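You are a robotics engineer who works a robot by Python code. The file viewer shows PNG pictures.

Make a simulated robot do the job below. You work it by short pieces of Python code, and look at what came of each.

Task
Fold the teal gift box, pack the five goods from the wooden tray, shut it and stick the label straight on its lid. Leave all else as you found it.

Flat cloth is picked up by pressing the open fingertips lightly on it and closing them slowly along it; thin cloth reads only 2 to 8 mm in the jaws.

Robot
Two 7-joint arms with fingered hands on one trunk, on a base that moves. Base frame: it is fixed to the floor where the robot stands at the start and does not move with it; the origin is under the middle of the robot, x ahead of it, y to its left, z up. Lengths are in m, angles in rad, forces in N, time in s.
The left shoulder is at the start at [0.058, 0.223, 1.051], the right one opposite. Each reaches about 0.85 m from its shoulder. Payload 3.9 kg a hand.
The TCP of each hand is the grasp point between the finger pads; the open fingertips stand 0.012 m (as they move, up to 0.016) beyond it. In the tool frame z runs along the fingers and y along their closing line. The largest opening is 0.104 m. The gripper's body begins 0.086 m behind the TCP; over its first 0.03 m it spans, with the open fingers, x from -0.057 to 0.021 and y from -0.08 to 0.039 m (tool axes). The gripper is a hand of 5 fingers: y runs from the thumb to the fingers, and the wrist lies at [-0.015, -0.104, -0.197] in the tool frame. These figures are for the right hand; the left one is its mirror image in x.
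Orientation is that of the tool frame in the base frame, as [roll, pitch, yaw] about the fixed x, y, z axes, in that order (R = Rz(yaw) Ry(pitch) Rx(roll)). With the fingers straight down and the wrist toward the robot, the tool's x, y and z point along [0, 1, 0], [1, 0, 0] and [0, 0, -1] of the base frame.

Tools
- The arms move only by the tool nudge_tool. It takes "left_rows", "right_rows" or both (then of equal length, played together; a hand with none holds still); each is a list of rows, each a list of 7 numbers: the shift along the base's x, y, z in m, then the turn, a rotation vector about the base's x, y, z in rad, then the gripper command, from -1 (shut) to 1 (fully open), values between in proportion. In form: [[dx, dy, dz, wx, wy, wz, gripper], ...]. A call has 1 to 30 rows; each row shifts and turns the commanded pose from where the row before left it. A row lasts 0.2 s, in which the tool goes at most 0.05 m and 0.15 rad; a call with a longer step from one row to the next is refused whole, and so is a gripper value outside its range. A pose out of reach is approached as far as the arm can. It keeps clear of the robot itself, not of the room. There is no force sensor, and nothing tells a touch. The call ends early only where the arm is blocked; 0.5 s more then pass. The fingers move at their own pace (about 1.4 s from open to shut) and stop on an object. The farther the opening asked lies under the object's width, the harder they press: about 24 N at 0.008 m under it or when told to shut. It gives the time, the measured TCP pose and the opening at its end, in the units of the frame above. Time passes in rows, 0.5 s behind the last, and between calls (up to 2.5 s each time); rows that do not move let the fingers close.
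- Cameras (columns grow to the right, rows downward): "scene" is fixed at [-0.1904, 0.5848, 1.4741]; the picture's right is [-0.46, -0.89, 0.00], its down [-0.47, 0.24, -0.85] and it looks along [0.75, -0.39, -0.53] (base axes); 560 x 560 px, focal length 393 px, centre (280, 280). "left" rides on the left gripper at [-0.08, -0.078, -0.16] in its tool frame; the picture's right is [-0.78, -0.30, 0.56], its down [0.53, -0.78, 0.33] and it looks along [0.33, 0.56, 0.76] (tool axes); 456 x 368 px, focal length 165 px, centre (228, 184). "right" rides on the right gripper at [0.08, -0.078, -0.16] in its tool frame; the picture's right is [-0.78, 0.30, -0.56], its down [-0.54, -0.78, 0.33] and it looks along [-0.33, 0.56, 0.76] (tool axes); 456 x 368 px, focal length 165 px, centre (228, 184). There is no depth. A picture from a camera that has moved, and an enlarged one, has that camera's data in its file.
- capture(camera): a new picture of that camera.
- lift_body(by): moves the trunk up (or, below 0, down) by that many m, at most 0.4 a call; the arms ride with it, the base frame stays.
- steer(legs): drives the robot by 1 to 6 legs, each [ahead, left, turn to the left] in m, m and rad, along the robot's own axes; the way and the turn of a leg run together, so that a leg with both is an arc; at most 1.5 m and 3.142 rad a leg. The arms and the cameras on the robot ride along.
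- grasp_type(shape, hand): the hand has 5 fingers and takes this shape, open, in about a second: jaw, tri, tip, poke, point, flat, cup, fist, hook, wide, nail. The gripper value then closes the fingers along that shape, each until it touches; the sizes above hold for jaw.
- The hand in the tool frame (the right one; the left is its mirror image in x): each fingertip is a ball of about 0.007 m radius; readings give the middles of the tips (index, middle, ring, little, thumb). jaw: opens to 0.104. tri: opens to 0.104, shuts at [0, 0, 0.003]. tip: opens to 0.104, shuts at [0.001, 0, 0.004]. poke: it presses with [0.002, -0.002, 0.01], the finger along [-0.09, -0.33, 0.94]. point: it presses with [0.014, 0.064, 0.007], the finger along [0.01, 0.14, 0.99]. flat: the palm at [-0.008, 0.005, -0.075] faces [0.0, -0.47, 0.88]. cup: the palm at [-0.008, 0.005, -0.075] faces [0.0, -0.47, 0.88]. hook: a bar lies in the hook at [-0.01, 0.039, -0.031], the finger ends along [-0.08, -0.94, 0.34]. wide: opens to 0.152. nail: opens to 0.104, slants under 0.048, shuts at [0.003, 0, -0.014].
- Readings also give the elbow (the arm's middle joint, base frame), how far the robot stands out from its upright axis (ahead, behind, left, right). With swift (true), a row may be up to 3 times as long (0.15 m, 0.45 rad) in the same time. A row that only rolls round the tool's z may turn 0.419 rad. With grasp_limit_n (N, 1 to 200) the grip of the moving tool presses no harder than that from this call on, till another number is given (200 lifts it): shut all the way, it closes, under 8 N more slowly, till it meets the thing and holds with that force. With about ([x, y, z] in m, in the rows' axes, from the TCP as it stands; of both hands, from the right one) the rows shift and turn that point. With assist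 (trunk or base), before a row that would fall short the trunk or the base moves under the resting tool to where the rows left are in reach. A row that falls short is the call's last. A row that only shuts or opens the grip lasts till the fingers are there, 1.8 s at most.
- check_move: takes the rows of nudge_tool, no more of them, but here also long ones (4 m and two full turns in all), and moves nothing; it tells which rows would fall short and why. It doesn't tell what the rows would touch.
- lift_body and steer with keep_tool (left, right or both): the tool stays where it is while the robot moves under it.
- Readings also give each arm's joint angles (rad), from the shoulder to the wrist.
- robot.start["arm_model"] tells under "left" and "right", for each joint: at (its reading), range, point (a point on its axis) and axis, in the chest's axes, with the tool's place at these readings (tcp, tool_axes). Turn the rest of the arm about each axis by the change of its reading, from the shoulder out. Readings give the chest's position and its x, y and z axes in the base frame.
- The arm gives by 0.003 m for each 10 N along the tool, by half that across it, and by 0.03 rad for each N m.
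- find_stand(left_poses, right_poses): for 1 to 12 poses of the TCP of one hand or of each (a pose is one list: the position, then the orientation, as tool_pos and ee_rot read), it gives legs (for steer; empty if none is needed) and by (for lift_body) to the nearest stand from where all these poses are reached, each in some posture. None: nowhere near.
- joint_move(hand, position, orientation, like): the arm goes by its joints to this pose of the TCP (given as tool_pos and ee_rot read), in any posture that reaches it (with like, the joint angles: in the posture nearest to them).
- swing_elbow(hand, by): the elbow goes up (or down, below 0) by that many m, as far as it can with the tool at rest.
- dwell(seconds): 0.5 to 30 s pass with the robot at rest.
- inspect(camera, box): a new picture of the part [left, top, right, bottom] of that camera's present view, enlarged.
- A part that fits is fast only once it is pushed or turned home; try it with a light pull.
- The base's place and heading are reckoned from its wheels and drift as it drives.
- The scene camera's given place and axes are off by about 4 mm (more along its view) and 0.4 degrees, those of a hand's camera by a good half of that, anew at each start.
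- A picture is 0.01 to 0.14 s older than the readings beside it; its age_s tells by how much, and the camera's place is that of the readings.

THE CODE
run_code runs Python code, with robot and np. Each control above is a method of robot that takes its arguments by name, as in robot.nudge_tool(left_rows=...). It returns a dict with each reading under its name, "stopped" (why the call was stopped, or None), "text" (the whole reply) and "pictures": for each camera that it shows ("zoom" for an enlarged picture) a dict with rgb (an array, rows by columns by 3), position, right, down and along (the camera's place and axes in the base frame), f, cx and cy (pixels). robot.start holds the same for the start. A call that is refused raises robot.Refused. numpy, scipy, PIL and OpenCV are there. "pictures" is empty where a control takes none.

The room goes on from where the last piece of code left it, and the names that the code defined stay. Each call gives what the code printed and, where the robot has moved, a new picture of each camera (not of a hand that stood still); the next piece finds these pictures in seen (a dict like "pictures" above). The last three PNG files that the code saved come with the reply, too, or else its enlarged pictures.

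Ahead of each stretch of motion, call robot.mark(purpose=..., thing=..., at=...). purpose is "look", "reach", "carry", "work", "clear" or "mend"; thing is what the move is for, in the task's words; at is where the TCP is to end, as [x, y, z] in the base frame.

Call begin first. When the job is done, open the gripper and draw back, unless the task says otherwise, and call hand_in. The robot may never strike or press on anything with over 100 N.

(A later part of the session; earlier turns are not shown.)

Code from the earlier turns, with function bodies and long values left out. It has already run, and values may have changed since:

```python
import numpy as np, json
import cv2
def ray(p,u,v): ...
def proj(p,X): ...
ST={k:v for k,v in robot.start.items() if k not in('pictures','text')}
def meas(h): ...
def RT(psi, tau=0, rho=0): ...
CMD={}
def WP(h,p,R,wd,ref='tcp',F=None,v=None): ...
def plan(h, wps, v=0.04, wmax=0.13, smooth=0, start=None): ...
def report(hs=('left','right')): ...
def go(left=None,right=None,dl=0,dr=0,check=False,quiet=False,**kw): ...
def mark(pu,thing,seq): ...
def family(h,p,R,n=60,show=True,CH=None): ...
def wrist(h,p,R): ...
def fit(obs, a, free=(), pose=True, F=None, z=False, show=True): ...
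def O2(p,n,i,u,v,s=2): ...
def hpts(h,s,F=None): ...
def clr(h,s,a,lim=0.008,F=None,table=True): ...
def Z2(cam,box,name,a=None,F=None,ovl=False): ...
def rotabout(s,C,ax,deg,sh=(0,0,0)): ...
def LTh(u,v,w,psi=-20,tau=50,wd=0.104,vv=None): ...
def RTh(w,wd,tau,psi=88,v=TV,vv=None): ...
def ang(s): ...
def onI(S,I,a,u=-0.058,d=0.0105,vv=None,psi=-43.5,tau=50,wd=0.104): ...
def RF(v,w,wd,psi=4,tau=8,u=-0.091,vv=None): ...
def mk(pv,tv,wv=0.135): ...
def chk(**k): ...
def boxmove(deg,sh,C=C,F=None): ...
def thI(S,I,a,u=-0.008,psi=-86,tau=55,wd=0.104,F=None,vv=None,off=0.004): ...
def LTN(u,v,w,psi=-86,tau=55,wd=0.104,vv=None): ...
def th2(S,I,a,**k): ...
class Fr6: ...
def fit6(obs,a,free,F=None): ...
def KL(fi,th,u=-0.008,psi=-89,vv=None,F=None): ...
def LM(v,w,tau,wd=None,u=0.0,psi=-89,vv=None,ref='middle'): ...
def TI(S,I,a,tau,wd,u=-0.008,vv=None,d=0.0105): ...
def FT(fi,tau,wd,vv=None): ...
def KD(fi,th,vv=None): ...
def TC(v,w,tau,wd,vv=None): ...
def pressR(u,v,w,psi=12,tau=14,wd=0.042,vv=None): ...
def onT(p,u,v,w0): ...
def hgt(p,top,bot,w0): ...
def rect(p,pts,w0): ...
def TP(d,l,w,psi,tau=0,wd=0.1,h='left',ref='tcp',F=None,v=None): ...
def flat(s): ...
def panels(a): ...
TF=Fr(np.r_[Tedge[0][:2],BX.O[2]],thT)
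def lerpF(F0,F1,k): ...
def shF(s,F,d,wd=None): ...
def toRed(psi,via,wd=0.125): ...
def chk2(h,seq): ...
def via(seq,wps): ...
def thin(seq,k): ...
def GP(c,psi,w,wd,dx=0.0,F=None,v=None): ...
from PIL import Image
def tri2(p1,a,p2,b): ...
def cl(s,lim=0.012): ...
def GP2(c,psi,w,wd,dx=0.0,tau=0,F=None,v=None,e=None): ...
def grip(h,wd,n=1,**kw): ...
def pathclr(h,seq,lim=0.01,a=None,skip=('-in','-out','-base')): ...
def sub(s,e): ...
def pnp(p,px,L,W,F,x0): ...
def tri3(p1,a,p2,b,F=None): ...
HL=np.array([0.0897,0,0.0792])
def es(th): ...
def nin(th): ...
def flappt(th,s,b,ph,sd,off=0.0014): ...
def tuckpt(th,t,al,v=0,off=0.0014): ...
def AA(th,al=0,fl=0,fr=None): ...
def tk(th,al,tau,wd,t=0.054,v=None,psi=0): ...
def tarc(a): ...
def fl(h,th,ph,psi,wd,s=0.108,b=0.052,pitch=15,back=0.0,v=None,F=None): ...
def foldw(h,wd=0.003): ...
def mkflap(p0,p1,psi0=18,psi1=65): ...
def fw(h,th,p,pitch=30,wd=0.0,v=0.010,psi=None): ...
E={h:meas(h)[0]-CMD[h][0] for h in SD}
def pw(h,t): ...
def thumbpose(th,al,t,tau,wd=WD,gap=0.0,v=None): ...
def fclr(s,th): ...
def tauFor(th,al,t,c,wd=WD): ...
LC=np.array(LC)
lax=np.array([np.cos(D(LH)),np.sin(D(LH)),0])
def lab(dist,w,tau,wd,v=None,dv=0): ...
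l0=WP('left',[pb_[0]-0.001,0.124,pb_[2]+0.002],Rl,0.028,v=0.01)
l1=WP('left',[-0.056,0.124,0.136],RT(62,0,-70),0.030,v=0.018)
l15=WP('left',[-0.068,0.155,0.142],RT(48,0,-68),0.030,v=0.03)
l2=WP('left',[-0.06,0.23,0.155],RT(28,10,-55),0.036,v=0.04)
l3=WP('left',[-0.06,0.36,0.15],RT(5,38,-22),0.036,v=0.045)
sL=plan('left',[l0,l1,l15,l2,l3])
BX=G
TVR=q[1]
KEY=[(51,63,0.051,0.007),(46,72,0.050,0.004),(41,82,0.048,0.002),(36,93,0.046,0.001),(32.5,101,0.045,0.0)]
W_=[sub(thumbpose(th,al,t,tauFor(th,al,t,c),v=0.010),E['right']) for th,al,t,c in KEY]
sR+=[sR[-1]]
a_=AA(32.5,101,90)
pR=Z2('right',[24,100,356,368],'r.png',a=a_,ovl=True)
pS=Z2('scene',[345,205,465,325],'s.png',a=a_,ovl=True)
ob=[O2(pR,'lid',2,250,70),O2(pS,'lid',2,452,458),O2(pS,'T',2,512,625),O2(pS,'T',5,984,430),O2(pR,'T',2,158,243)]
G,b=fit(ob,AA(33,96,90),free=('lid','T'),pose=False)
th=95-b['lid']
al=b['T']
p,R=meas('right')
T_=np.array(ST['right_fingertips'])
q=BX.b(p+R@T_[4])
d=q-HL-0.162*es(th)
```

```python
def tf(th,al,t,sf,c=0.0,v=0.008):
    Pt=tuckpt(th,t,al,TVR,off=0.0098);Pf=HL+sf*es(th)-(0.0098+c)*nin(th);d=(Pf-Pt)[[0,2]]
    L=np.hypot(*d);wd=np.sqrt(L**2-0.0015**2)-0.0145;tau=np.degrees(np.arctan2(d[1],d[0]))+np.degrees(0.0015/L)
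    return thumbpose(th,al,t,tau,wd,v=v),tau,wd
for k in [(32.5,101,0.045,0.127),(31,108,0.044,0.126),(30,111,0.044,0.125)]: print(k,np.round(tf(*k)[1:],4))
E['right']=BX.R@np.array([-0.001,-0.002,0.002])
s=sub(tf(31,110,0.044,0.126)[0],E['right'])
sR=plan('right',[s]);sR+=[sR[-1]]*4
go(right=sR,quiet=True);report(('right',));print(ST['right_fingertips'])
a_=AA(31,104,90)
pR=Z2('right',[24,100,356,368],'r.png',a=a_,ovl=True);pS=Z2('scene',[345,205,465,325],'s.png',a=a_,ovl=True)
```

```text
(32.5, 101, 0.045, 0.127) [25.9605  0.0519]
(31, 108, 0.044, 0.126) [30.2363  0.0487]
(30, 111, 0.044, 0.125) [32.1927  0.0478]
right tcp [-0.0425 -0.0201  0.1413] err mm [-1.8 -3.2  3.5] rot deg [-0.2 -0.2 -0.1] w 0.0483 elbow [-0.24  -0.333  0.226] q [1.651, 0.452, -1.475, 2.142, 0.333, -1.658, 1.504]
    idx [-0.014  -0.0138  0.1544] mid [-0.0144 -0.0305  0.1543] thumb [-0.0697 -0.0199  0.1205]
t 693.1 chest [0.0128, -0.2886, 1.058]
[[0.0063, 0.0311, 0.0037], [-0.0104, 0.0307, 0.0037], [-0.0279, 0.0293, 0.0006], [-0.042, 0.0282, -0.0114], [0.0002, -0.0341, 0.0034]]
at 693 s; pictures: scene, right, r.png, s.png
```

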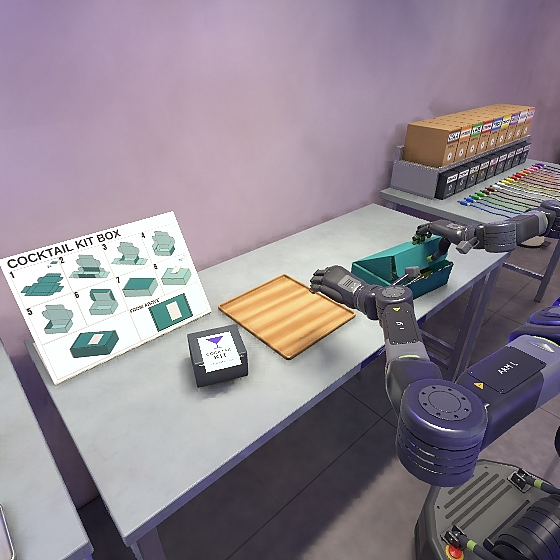

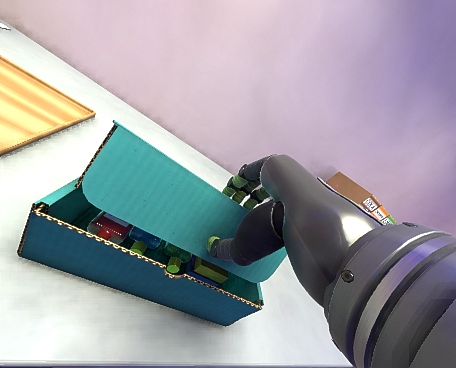

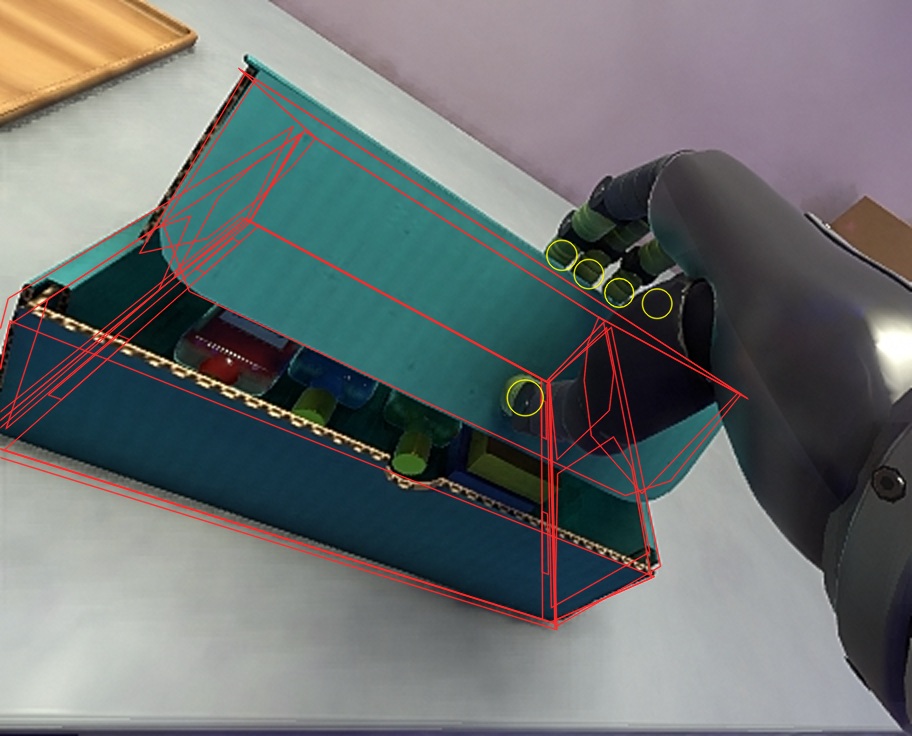

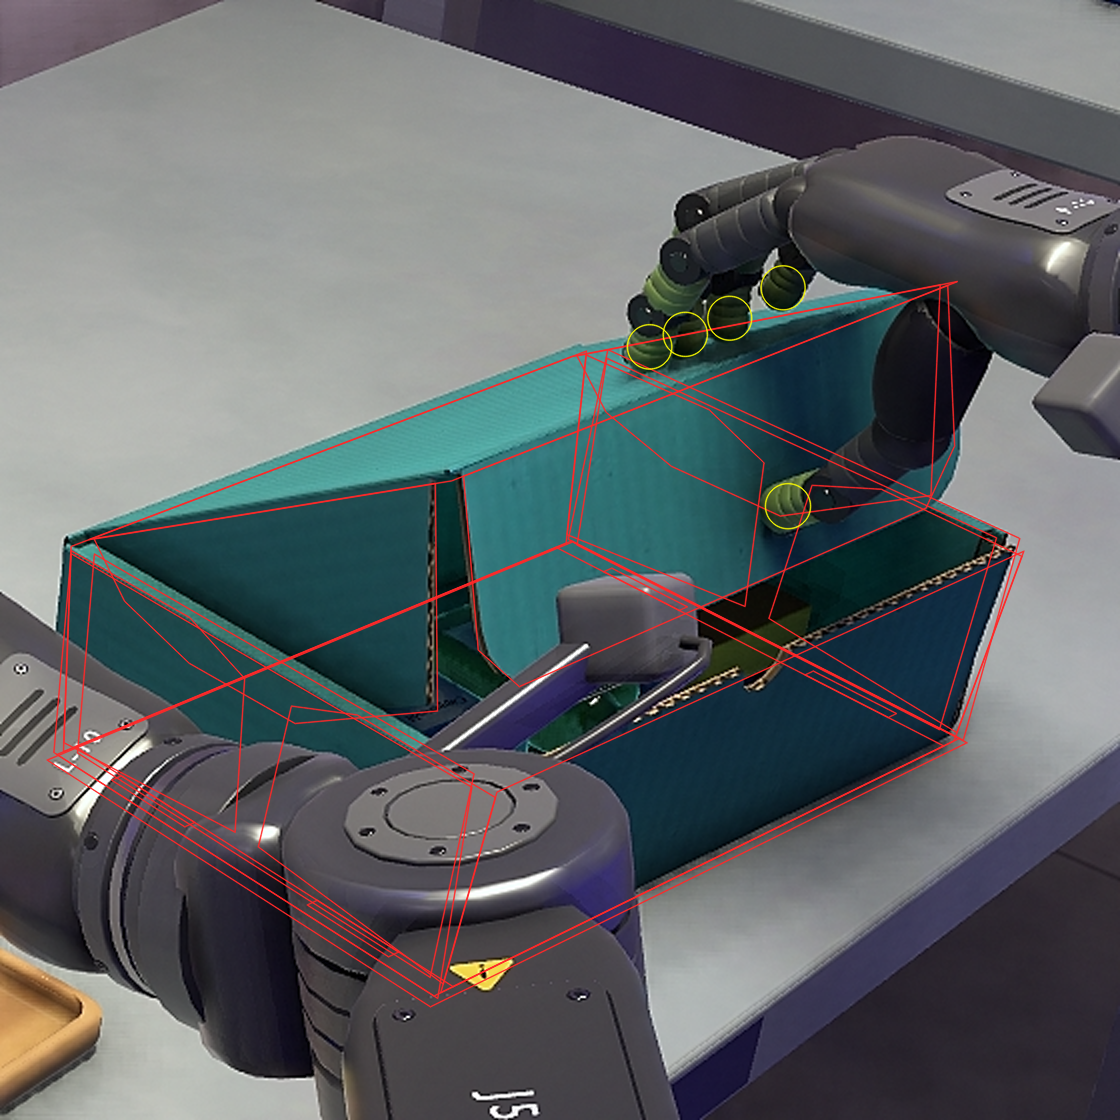

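```python
ob=[O2(pR,'lid',2,248,67),O2(pS,'lid',2,446,478),O2(pS,'T',2,484,650),O2(pR,'F',3,656,568),O2(pR,'F',2,22,297),O2(pS,'F',3,1015,547),O2(pS,'out',0,950,735),O2(pS,'lid',1,87,533)]
G,b=fit(ob,AA(31,100,90),free=('lid','T'));th=95-b['lid'];al=b['T']
for t_ in (th,27,25,20): print(round(t_,1),round(al,1),np.round(tuckpt(t_,0.072,al,off=0.0028),4))
BX=G;NB=G
tip=tuckpt(25.5,0.072,al,off=0.0028)
if tip[0]>-0.083:
    cur=tuple(CMD['right'])
    W_=[rotabout(cur,HL,'y',-dd,sh=(0,0,0))+(0.008,) for dd in np.linspace(3,th-20,4)]
    print([np.round(BX.b(w[0]),3).tolist() for w in W_])
    print(clr('right',(W_[-1][0]+meas('right')[0]-CMD['right'][0],W_[-1][1],0.05),AA(20,al,90),0.012,table=False))
```

```text
shift [ 0.0041 -0.0004  0.    ] turn -0.23 heading 7.92 {'lid': np.float64(64.4), 'T': np.float64(96.7)} res mm [-0.8  0.5 -1.6 -0.1  0.  -0.4 -1.8 -0.3  1.2  3.6 -0.4 -0.2  2.5  0.9 -2.1 -0. ]
30.6 96.7 [-0.0815  0.      0.097 ]
27 96.7 [-0.0823  0.      0.0862]
25 96.7 [-0.0824  0.      0.0802]
20 96.7 [-0.0818  0.      0.0652]
[[-0.048, -0.017, 0.131], [-0.05, -0.017, 0.125], [-0.052, -0.017, 0.118], [-0.053, -0.017, 0.112]]
{'thumb-F': 9, 'middle-lid': 1, 'index-lid': 1, 'ring-lid': 4, 'little-lid': 10, 'thumb-T': -5}
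at 693 s; pictures: none, as the robot has not moved
```

```python
W_=[rotabout(cur,HL,'y',-dd,sh=(0.0015*min(1,dd/4),0,0))+(0.007,) for dd in np.linspace(3,th-20.5,4)]
sR=plan('right',W_);sR+=[sR[-1]]
go(right=sR,quiet=True);report(('right',));print(ST['right_fingertips'])
a_=AA(21,97,90)
pR=Z2('right',[0,80,356,368],'r.png',a=a_,ovl=True);pS=Z2('scene',[345,215,465,335],'s.png')
```

```text
right tcp [-0.0531 -0.0182  0.1144] err mm [-1.6 -1.6  1.1] rot deg [-0.1 -0.3  0.1] w 0.0484 elbow [-0.245 -0.337  0.198] q [1.566, 0.456, -1.614, 2.197, 0.002, -1.682, 1.599]
    idx [-0.0275 -0.0118  0.1324] mid [-0.0277 -0.0285  0.1322] thumb [-0.0764 -0.0198  0.09  ]
t 694.6 chest [0.0129, -0.2887, 1.058]
[[0.0063, 0.0311, 0.0037], [-0.0104, 0.0307, 0.0037], [-0.0279, 0.0293, 0.0006], [-0.042, 0.0282, -0.0114], [-0.0014, -0.0337, 0.0026]]
at 695 s; pictures: scene, right, r.png, s.png
```

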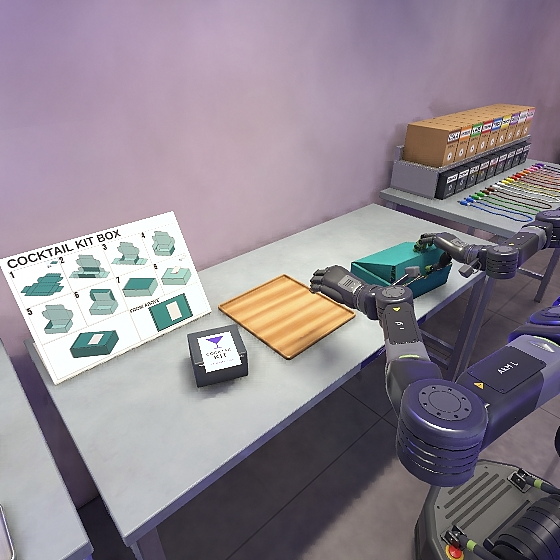

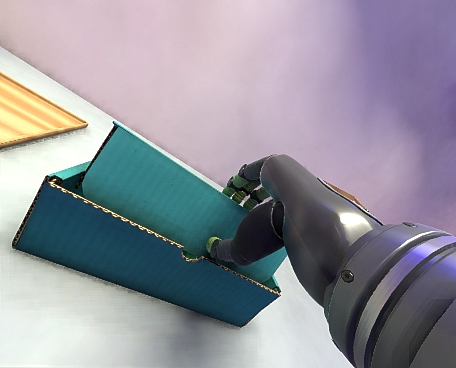

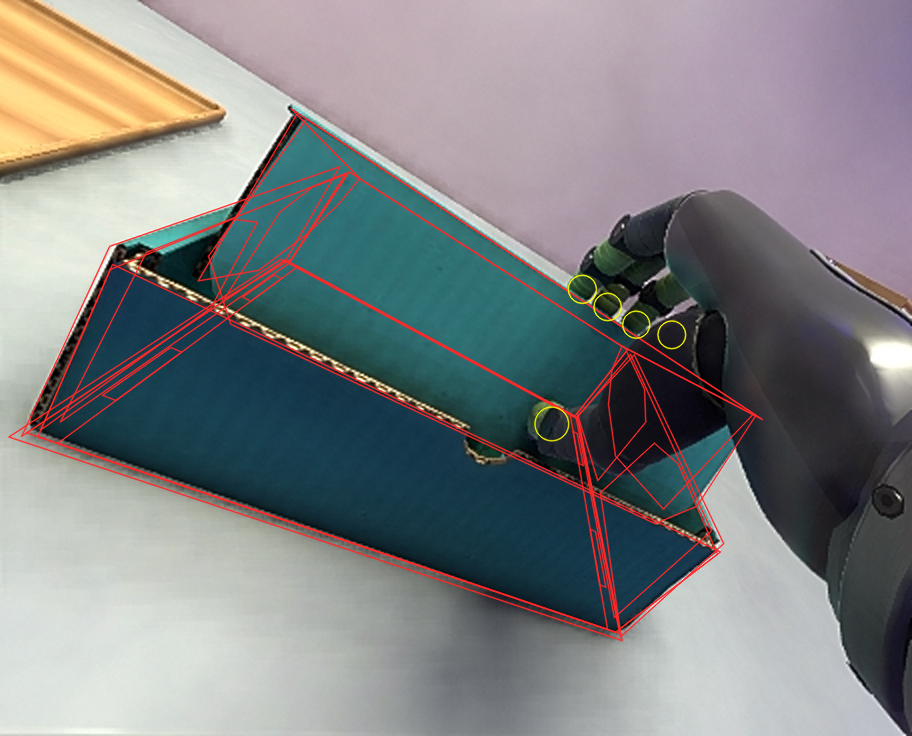

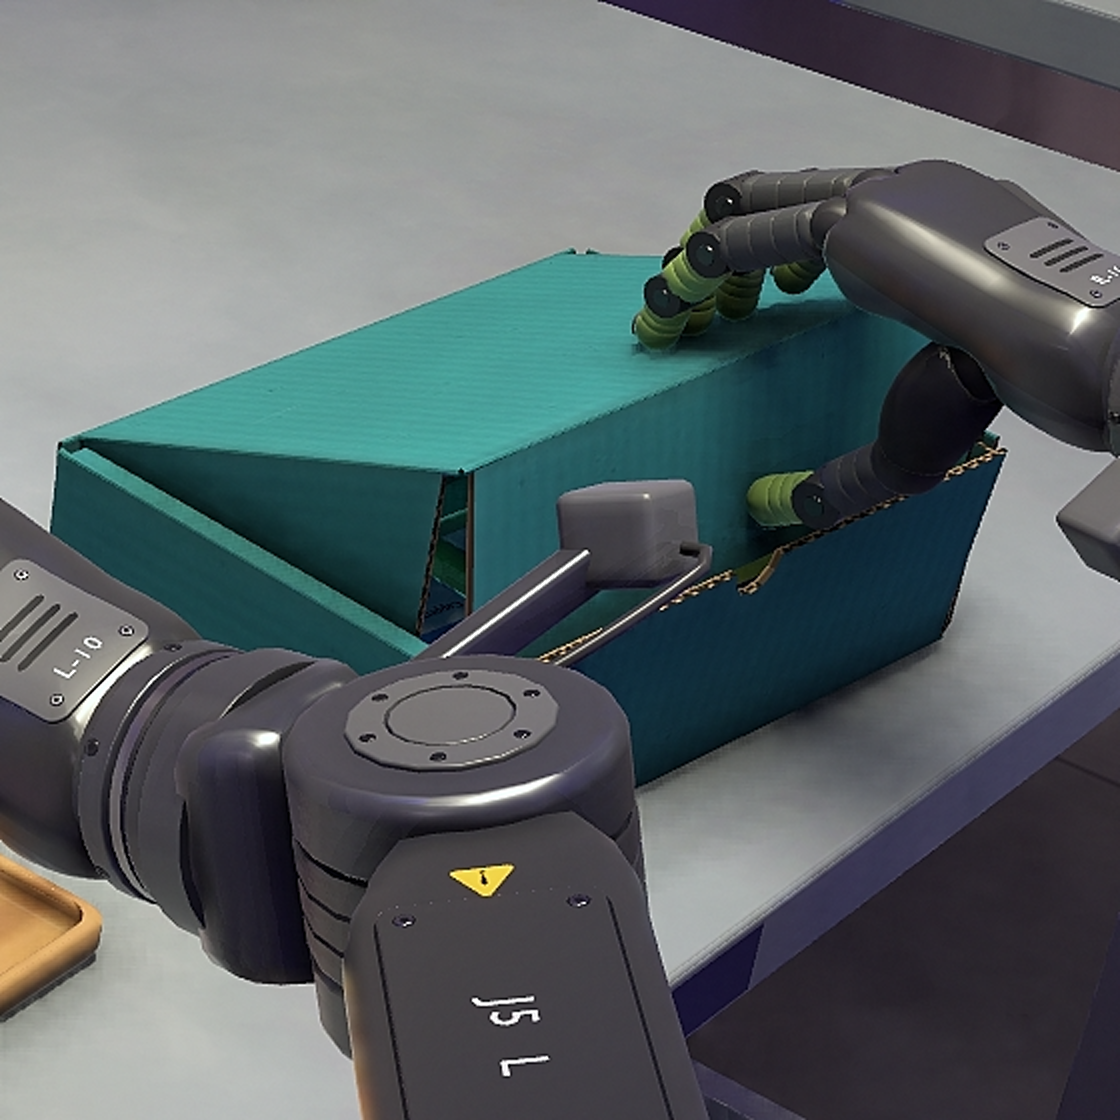

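```python
def ft(th,Pt,sf=0.128,c=0.0,v=0.009):
    Pt=np.array([Pt[0],TVR,Pt[1]]);Pf=HL+sf*es(th)-(0.0098+c)*nin(th);d=(Pf-Pt)[[0,2]]
    L=np.hypot(*d);wd=np.sqrt(L**2-0.0015**2)-0.0145;tau=np.degrees(np.arctan2(d[1],d[0]))+np.degrees(0.0015/L)
    return WP('right',Pt,RT(0,tau),wd,'thumb',v=v),tau,wd
E['right']=BX.R@np.array([-0.0015,-0.002,0.0015])
K2=[(20.3,(-0.087,0.095)),(18,(-0.099,0.101)),(12,(-0.110,0.096)),(5,(-0.117,0.085)),(-1.5,(-0.119,0.074))]
W_=[sub(ft(*k)[0],E['right']) for k in K2]
for k in K2: x=ft(*k);print(k,np.round(x[1:],3),{a:b for a,b in clr('right',x[0],AA(k[0],88,90),0.012,table=False).items() if 'lid' not in a})
sR=plan('right',W_);sR+=[sR[-1]]
ck=chk(right=sR);print(len(sR),ck)
if 'every row' in ck:
    mark('work','lid',sR);go(right=sR,quiet=True);report(('right',));print(ST['right_fingertips'])
    a_=AA(0,85,90)
    pR=Z2('right',[0,80,356,368],'r.png',a=a_,ovl=True);pS=Z2('scene',[345,215,465,335],'s.png')
```

```text
(20.3, (-0.087, 0.095)) [33.4    0.056] {'thumb-F': 7, 'thumb-T': -2}
(18, (-0.099, 0.101)) [22.293  0.061] {}
(12, (-0.11, 0.096)) [15.311  0.064] {}
(5, (-0.117, 0.085)) [11.751  0.067] {}
(-1.5, (-0.119, 0.074)) [9.29  0.067] {}
8 every row is in reach
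right tcp [-0.0755 -0.0176  0.0843] err mm [ 2.1 -0.8  2.7] rot deg [-0.2 -0.4  0.1] w 0.0692 elbow [-0.238 -0.331  0.212] q [1.6, 0.435, -1.381, 2.051, 0.7, -1.672, 1.424]
    idx [-0.0347 -0.0113  0.0867] mid [-0.033  -0.0281  0.087 ] thumb [-0.1154 -0.0192  0.0746]
t 696.8 chest [0.0149, -0.2907, 1.0556]
[[0.0063, 0.0406, 0.0045], [-0.0105, 0.0423, 0.0045], [-0.0278, 0.0411, 0.0001], [-0.0433, 0.0429, -0.0117], [-0.0014, -0.041, 0.0029]]
at 697 s; pictures: scene, right, r.png, s.png
```

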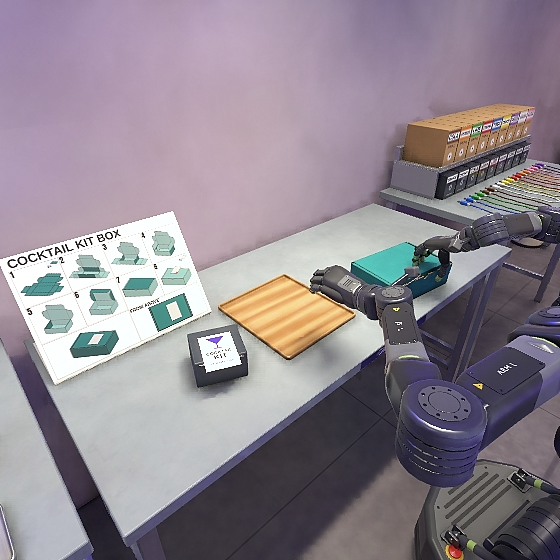

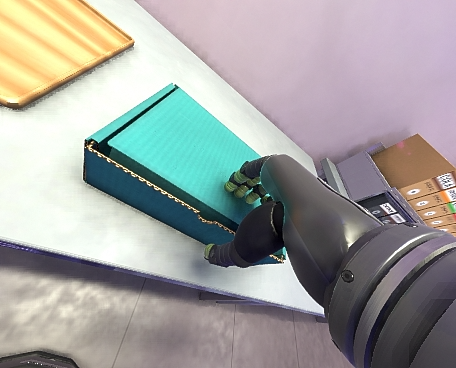

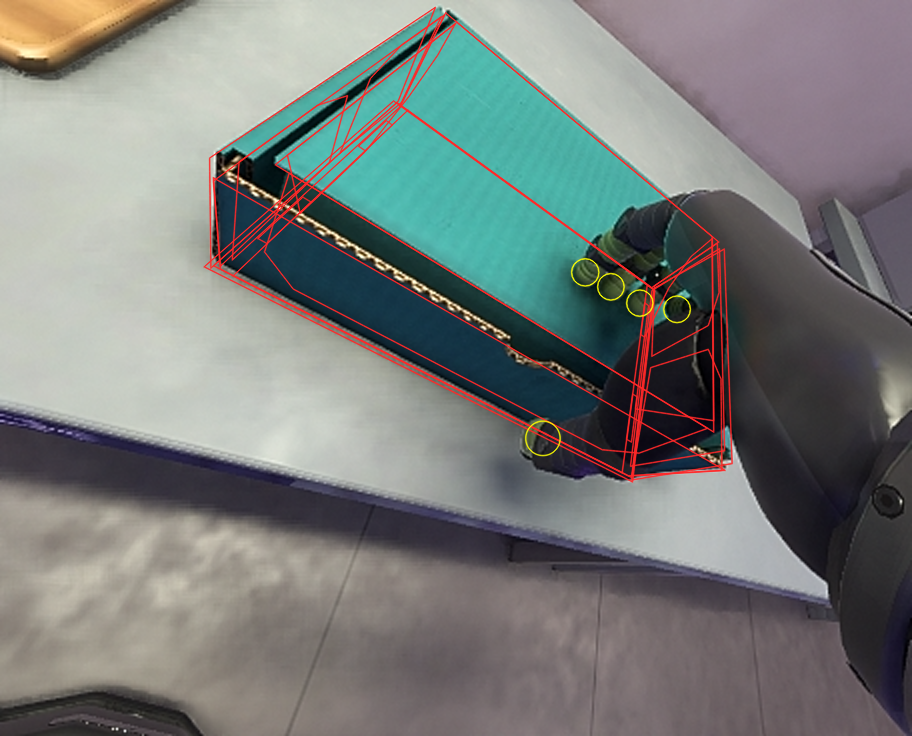

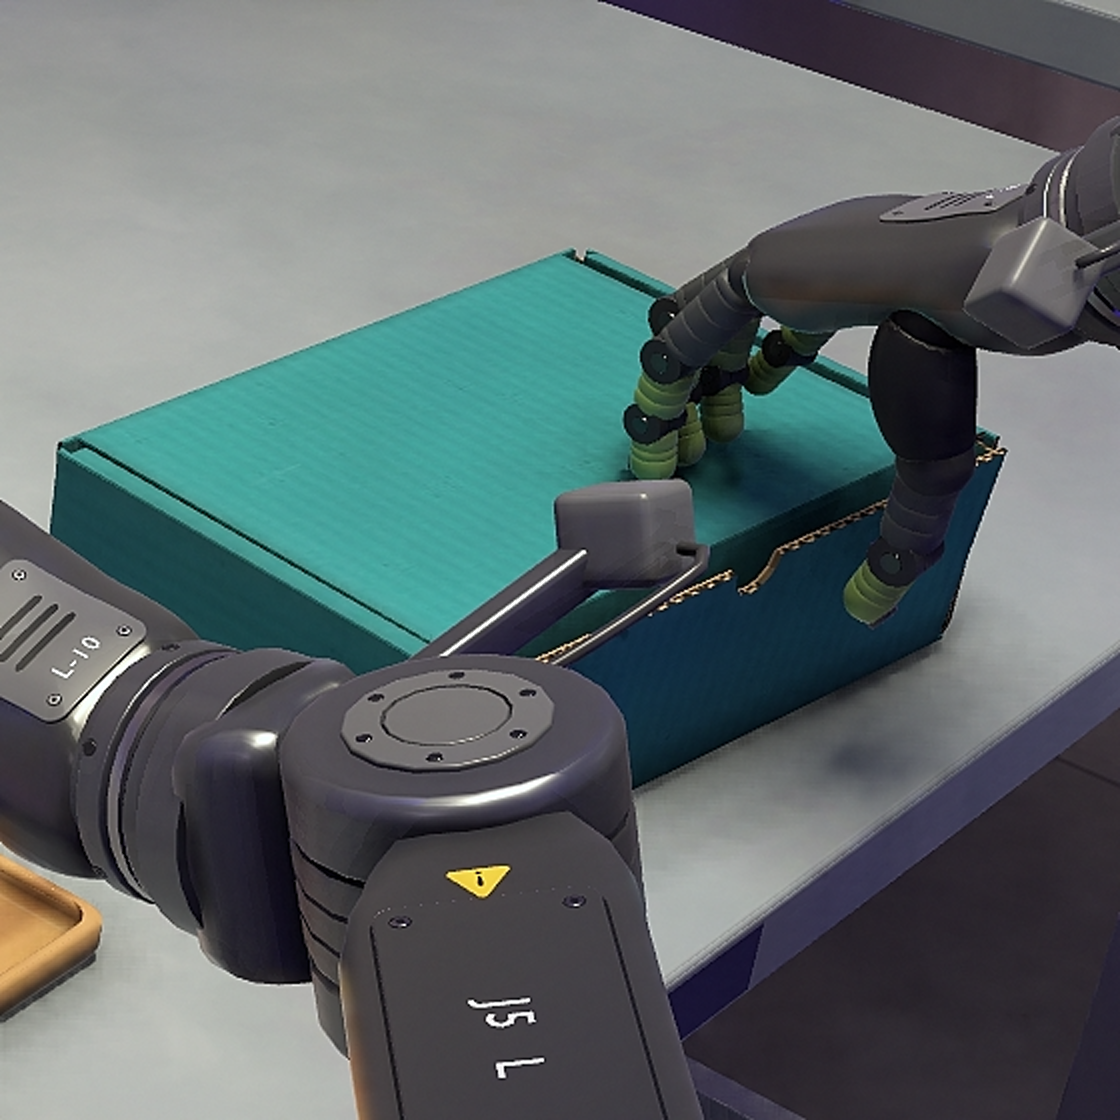

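```python
pb_=BX.b(CMD['right'][0])
r1_=WP('right',pb_+[0,0,0.03],RT(2,8),0.066,v=0.015)
r2_=WP('right',[-0.01,-0.075,0.165],RT(30,0),0.04,v=0.035)
r3_=WP('right',[0.03,-0.075,0.165],RT(40,-5),0.03,v=0.03)
sR=plan('right',[r1_,r2_,r3_],smooth=1)
l4=lab(-0.085,0.045,58,0.036,v=0.045);l5=lab(-0.03,0.004,64,0.036,v=0.025)
sL=plan('left',[l4,l5],smooth=1);sL+=[sL[-1]]
ck=chk(left=sL,right=sR);print(len(sL),len(sR),ck)
for s in sL[-5:]:
    X,r_,nm=hpts('left',s,TF);z=X[:,2]-r_;ok=X[:,0]>-r_;print(np.round(TF.b(s[0]),3),'lowest over table',round(z[ok].min(),3),nm[ok][z[ok].argmin()],'wrist',np.round(TF.b(wrist('left',s[0],s[1])),3))
```

```text
12 8 every row is in reach
[0.068 0.611 0.118] lowest over table 0.088 thumb wrist [-0.131  0.711  0.134]
[0.078 0.616 0.107] lowest over table 0.077 thumb wrist [-0.121  0.717  0.115]
[0.095 0.61  0.093] lowest over table 0.062 thumb wrist [-0.104  0.71   0.094]
[0.112 0.602 0.079] lowest over table 0.048 thumb wrist [-0.087  0.703  0.072]
[0.112 0.602 0.079] lowest over table 0.048 thumb wrist [-0.087  0.703  0.072]
at 697 s; pictures: scene
```

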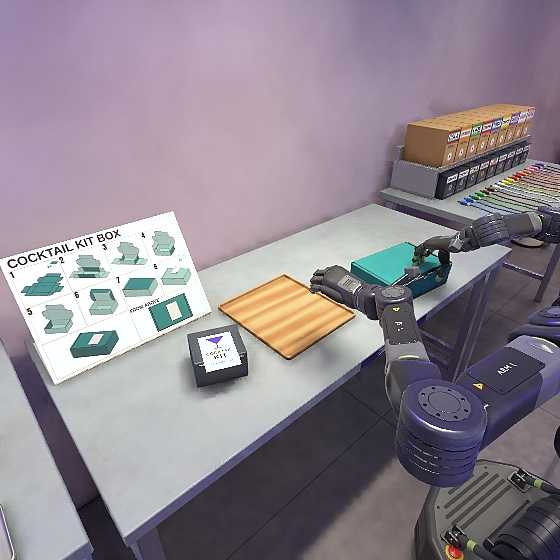

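```python
mark('reach','label',[lab(0.011,0,64,0.036)])
go(left=sL,right=sR)
pR=Z2('right',[0,60,380,368],'r.png',a=AA(0,85,90),ovl=True);pS=Z2('scene',[345,215,465,335],'s.png');pL=Z2('left',[160,110,360,272],'l.png')
```

```text
left tcp [-0.1132  0.6555  0.0797] err mm [ 1.1 -6.6  0.6] rot deg [0.1 0.4 0.3] w 0.0359 elbow [-0.561  0.535  0.093] q [2.834, 2.147, -2.412, 1.216, -0.279, 0.911, 1.396]
    idx [-0.1008  0.6459  0.0999] mid [-0.0956  0.6627  0.1007] thumb [-0.1211  0.6579  0.0549]
right tcp [ 0.0308 -0.078   0.1686] err mm [ 0.8 -3.   3.6] rot deg [-0.   0.  -0.1] w 0.0285 elbow [-0.238 -0.335  0.259] q [1.754, 0.436, -1.176, 1.3, 1.421, -1.401, 0.093]
    idx [ 0.0434 -0.0591  0.163 ] mid [ 0.0538 -0.0722  0.163 ] thumb [ 0.013  -0.0925  0.1677]
t 700.6 chest [0.0152, -0.2902, 1.0554]
at 701 s; pictures: scene, right, left, r.png, s.png, l.png
```

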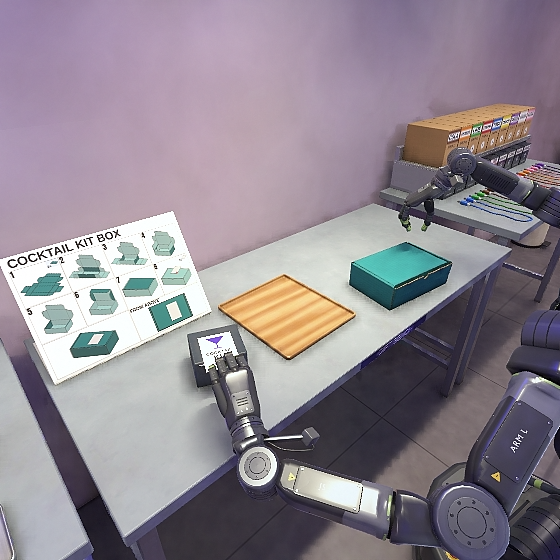

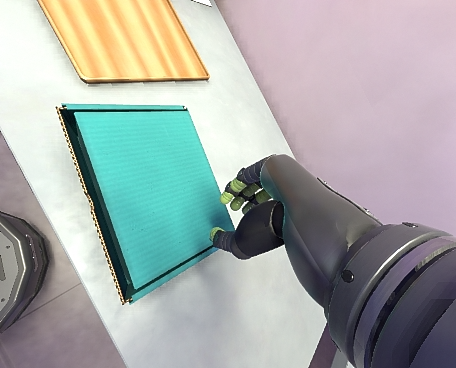

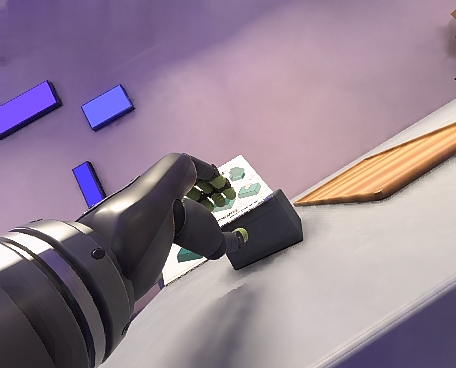

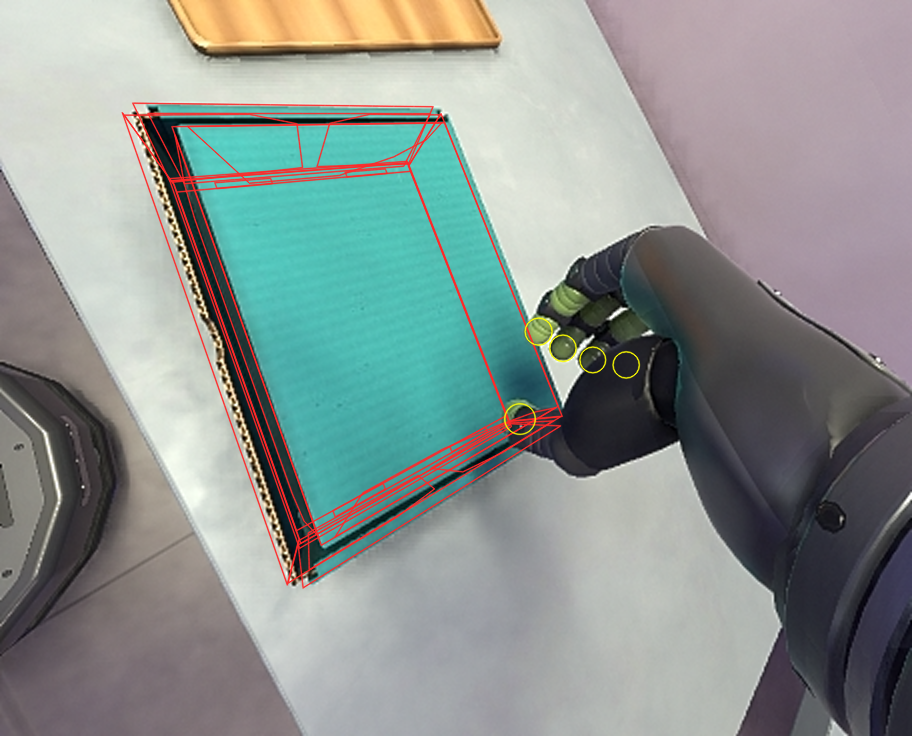

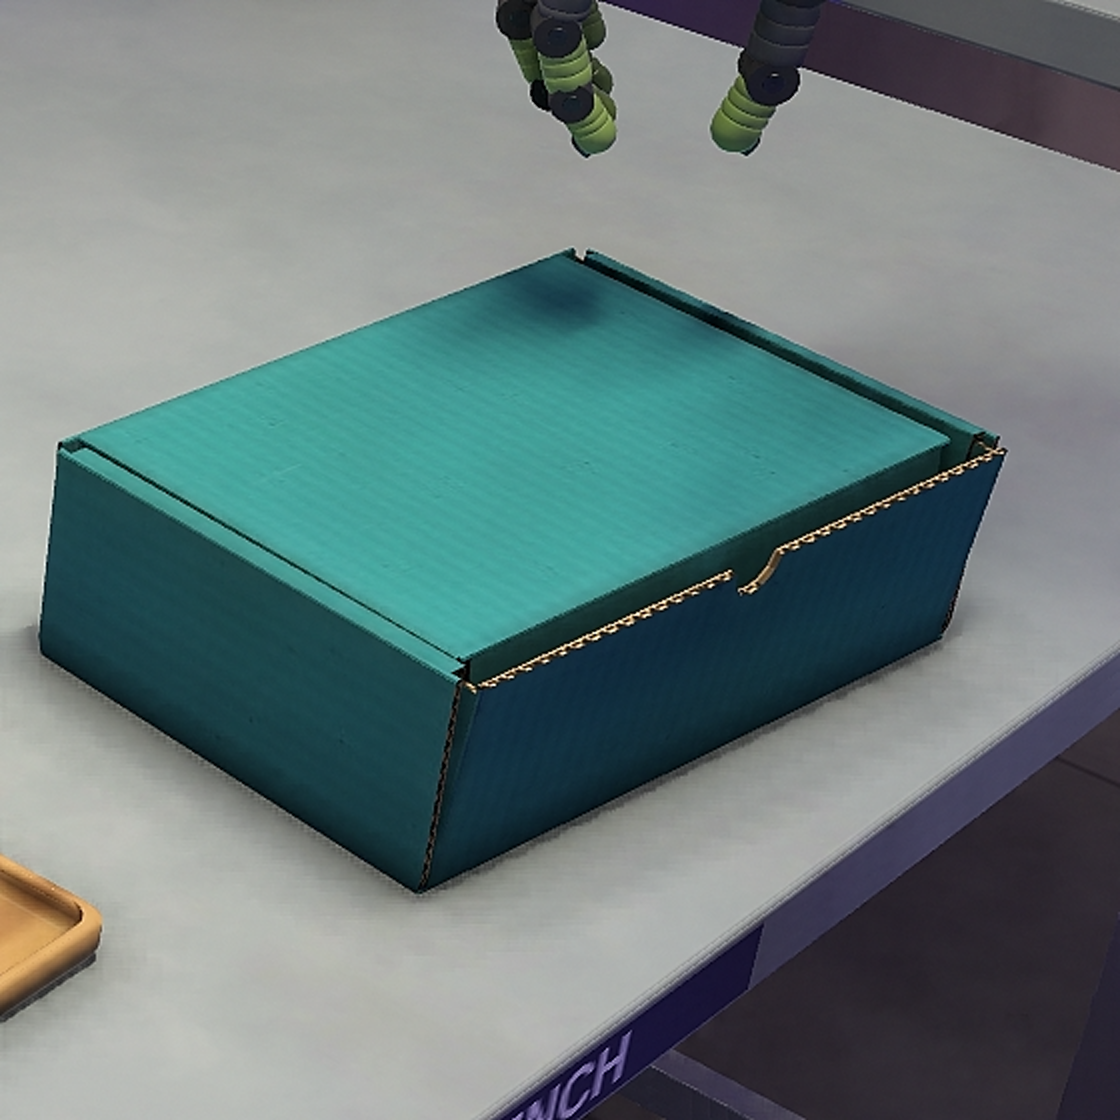

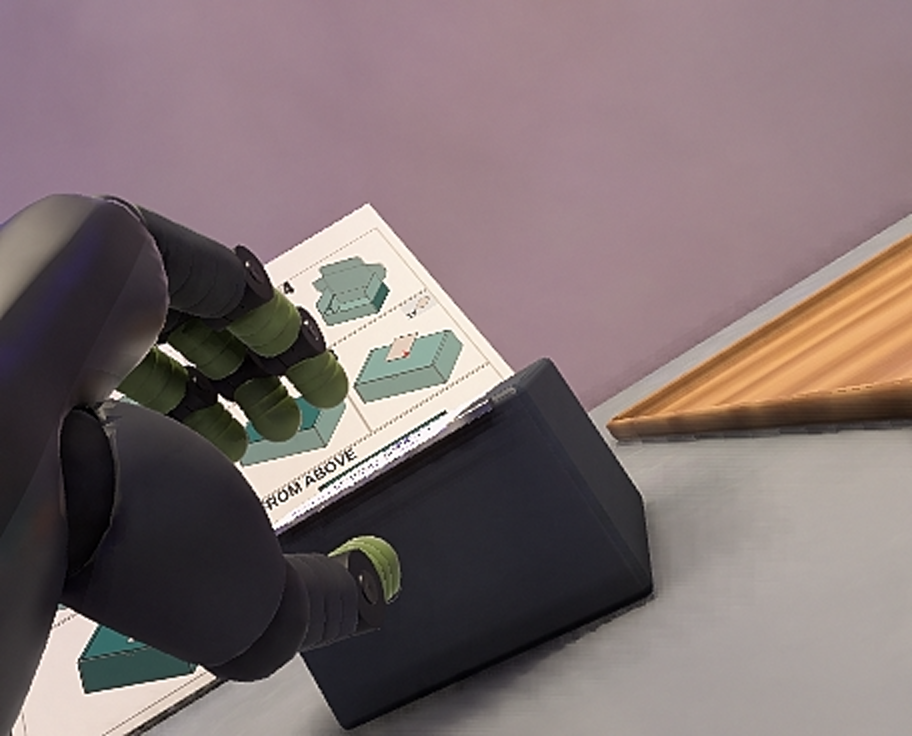

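```python
def drawpts(p,pts,name,F=None,col=(255,0,0),closed=True):
    F=F or TF;im=cv2.resize(p['rgb'],None,fx=2,fy=2,interpolation=cv2.INTER_CUBIC)
    uv=proj(p,np.array([F.w(q) for q in pts]))*2;cv2.polylines(im,[(uv*16).astype(np.int32)],closed,col,1,cv2.LINE_AA,4)
    for h in('left','right'):
        q,R=meas(h)
        for t in q+np.array(ST[h+'_fingertips'])@R.T:
            d=(t-p['position'])@p['along']
            if d>0.02:
                uv=proj(p,t)[0]*2
                if np.abs(uv).max()<1e4: cv2.circle(im,tuple(int(x*16) for x in uv),int(32*p['f']*0.007/d),(255,255,0),1,cv2.LINE_AA,4)
    Image.fromarray(im).save(name)
pL=Z2('left',[210,180,290,245],'l.png');drawpts(pL,LC,'l2.png')
pD=Z2('scene',[183,322,253,392],'d.png');drawpts(pD,LC,'d.png')
print(np.round(TF.b(pL['position']),4),np.round(TF.b(meas('left')[0]),4))
```

```text
[-0.0841  0.5903  0.0812] [0.1124 0.5956 0.0797]
at 701 s; pictures: l.png, l2.png, d.png
```

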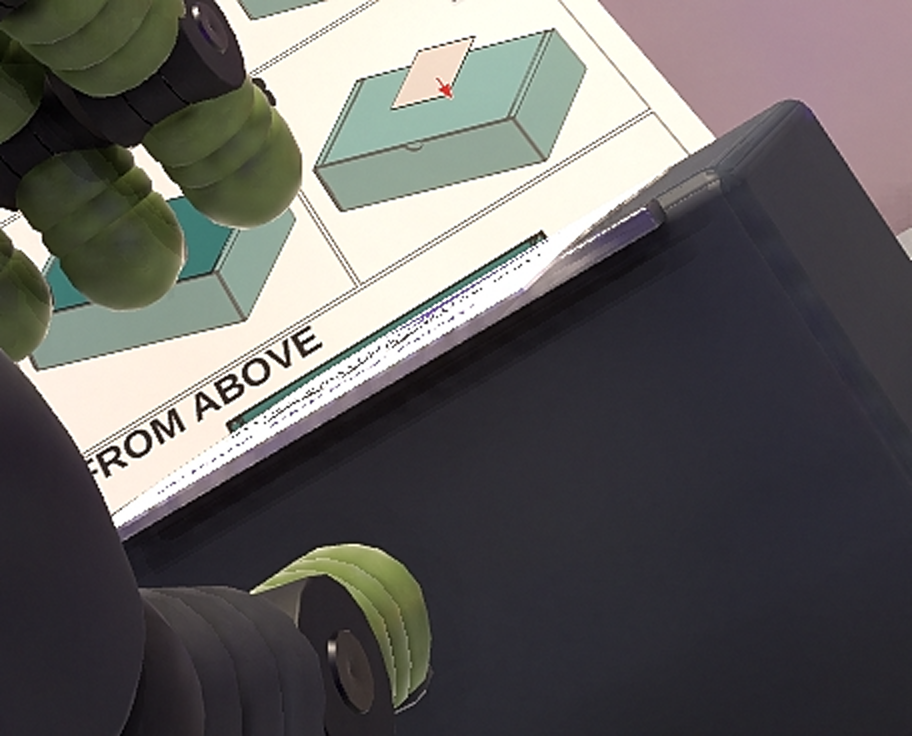

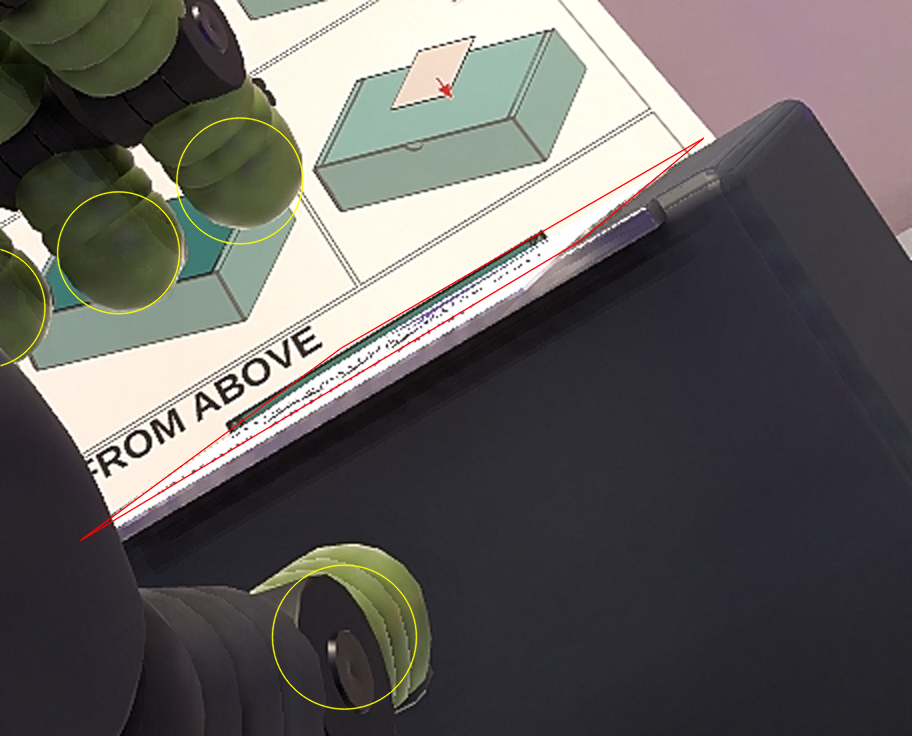

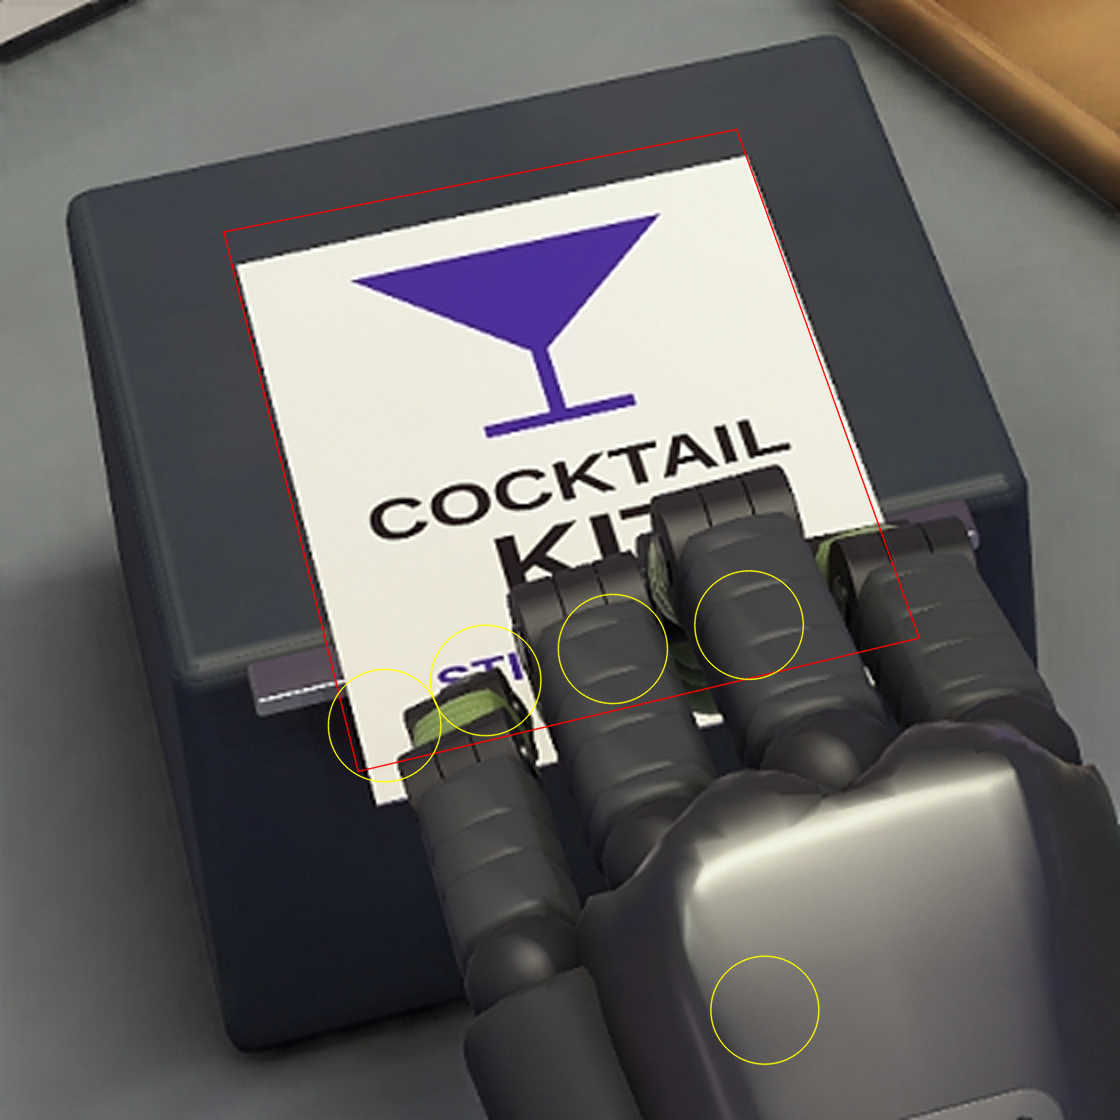

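```python
pL2=Z2('left',[215,175,315,280],'l.png')
```

```text
at 701 s; pictures: l.png
```

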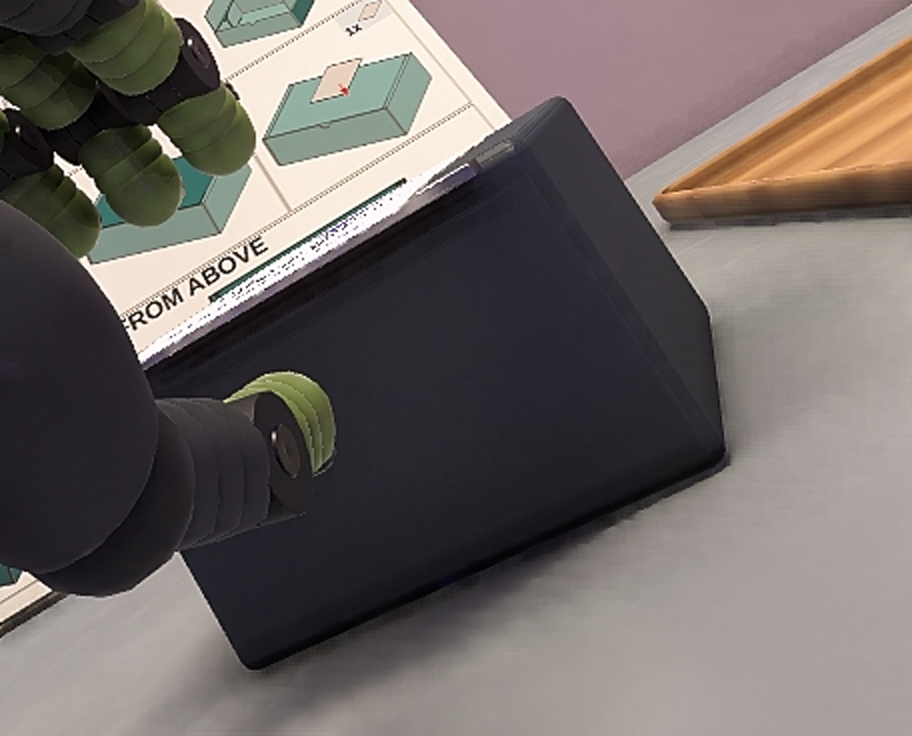

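```python
def ondT(p,u,v,d0):
    o,d=ray(p,u/2,v/2);o=TF.b(o);d=TF.R.T@d;return o+d*(d0-o[0])/d[0]
cFR=ondT(pL,522,292,0.1295);print(np.round(cFR,4),np.round(ondT(pL,668,168,0.233),4))
lny=np.array([-lax[1],lax[0],0]);LF=cFR+0.0377*lny;print(np.round(LF,4))
E['left']=meas('left')[0]-CMD['left'][0]
g1=sub(lab(-0.008,0.001,70,0.032,v=0.015,dv=-0.002),E['left']);g2=sub(lab(0.0135,0.0,72,0.026,v=0.010,dv=-0.002),E['left'])
sL=plan('left',[g1,g2]);sL+=[sL[-1]]
ck=chk(left=sL);print(len(sL),ck)
if 'every row' in ck:
    go(left=sL,quiet=True,grasp_limit_n=10);p,R=meas('left')
    print([np.round([(TF.b(p+R@np.array(t))-LF)@lax,(TF.b(p+R@np.array(t))-LF)@lny,(TF.b(p+R@np.array(t))-LF)[2]],4).tolist() for t in ST['left_fingertips']])
    pL=Z2('left',[195,165,295,246],'l.png');pD=Z2('scene',[183,322,253,392],'d.png')
```

```text
[0.1295 0.5634 0.0732] [0.233  0.5182 0.0744]
[0.1442 0.5981 0.0732]
5 left hand would fall short: row 2, 3, 4 (row 2: joint 1, 3 at its end (1 is at the shoulder); short by 0.008 m and 0.035 rad; another posture of the arm reaches the last
at 701 s; pictures: scene
```

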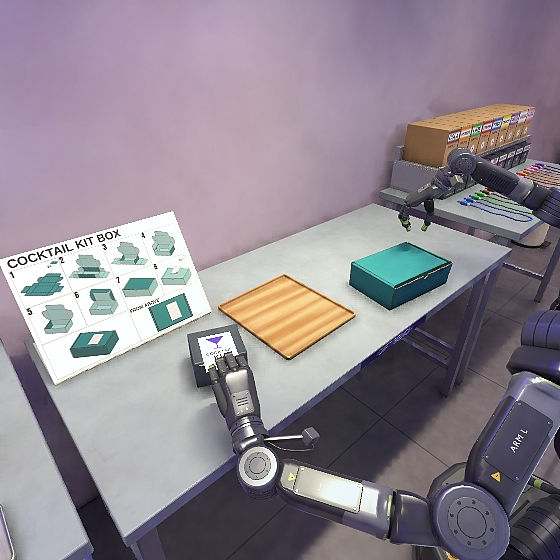

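```python
for ta in (64,66,68):
    g1=sub(lab(-0.008,0.001,ta,0.032,v=0.015,dv=-0.002),E['left']);g2=sub(lab(0.0135,0.0,ta,0.026,v=0.010,dv=-0.002),E['left'])
    sL=plan('left',[g1,g2]);print(ta,chk(left=sL)[:110])
o_=family('left',*g2[:2],n=60,show=False)
for q,e_,m_ in o_[::4]: print(np.round(q,2).tolist(),np.round(e_,2).tolist(),round(m_,2))
```

```text
64 left hand would fall short: row 3, 4 (row 3: joint 1, 3 at its end (1 is at the shoulder); short by 0.008 m an
66 left hand would fall short: row 3, 4 (row 3: joint 1, 3 at its end (1 is at the shoulder); short by 0.008 m an
68 left hand would fall short: row 2, 3, 4 (row 2: joint 1, 3 at its end (1 is at the shoulder); short by 0.006 m
[0.54, 0.66, 1.11, 1.01, 1.73, -1.4, -1.43] [-0.4, 0.46, 0.02] 0.61
[0.43, 0.71, 1.0, 1.01, 1.92, -1.3, -1.46] [-0.43, 0.47, 0.02] 0.71
[0.72, 0.6, 1.31, 1.01, 1.44, -1.57, -1.43] [-0.36, 0.44, 0.03] 0.43
[0.17, 0.87, 0.71, 1.01, 2.44, -1.09, -1.62] [-0.48, 0.51, 0.04] 0.43
[0.02, 0.99, 0.55, 1.01, 2.8, -1.0, -1.78] [-0.5, 0.53, 0.07] 0.06
[1.07, 0.58, 1.67, 1.01, 0.88, -1.86, -1.56] [-0.3, 0.44, 0.08] 0.15
[-0.17, 1.19, 0.3, 1.01, 0.21, 0.99, 1.08] [-0.52, 0.56, 0.13] 0.98
[-0.26, 1.33, 0.11, 1.01, 0.59, 1.05, 0.9] [-0.51, 0.57, 0.17] 0.89
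[-0.26, 1.45, -0.12, 1.01, 0.85, 1.13, 0.8] [-0.49, 0.58, 0.2] 0.87
[0.23, 1.53, -0.78, 1.01, 1.04, 1.21, 0.74] [-0.48, 0.58, 0.22] 0.79
[0.63, 1.54, -1.21, 1.01, 1.08, 1.23, 0.73] [-0.47, 0.58, 0.22] 0.78
[1.43, 1.54, -2.05, 1.01, 1.12, 1.25, 0.72] [-0.47, 0.58, 0.23] 0.51
[-0.98, 1.66, 0.22, 1.01, -1.87, -1.32, -2.45] [-0.45, 0.58, 0.24] 0.17
at 701 s; pictures: scene
```

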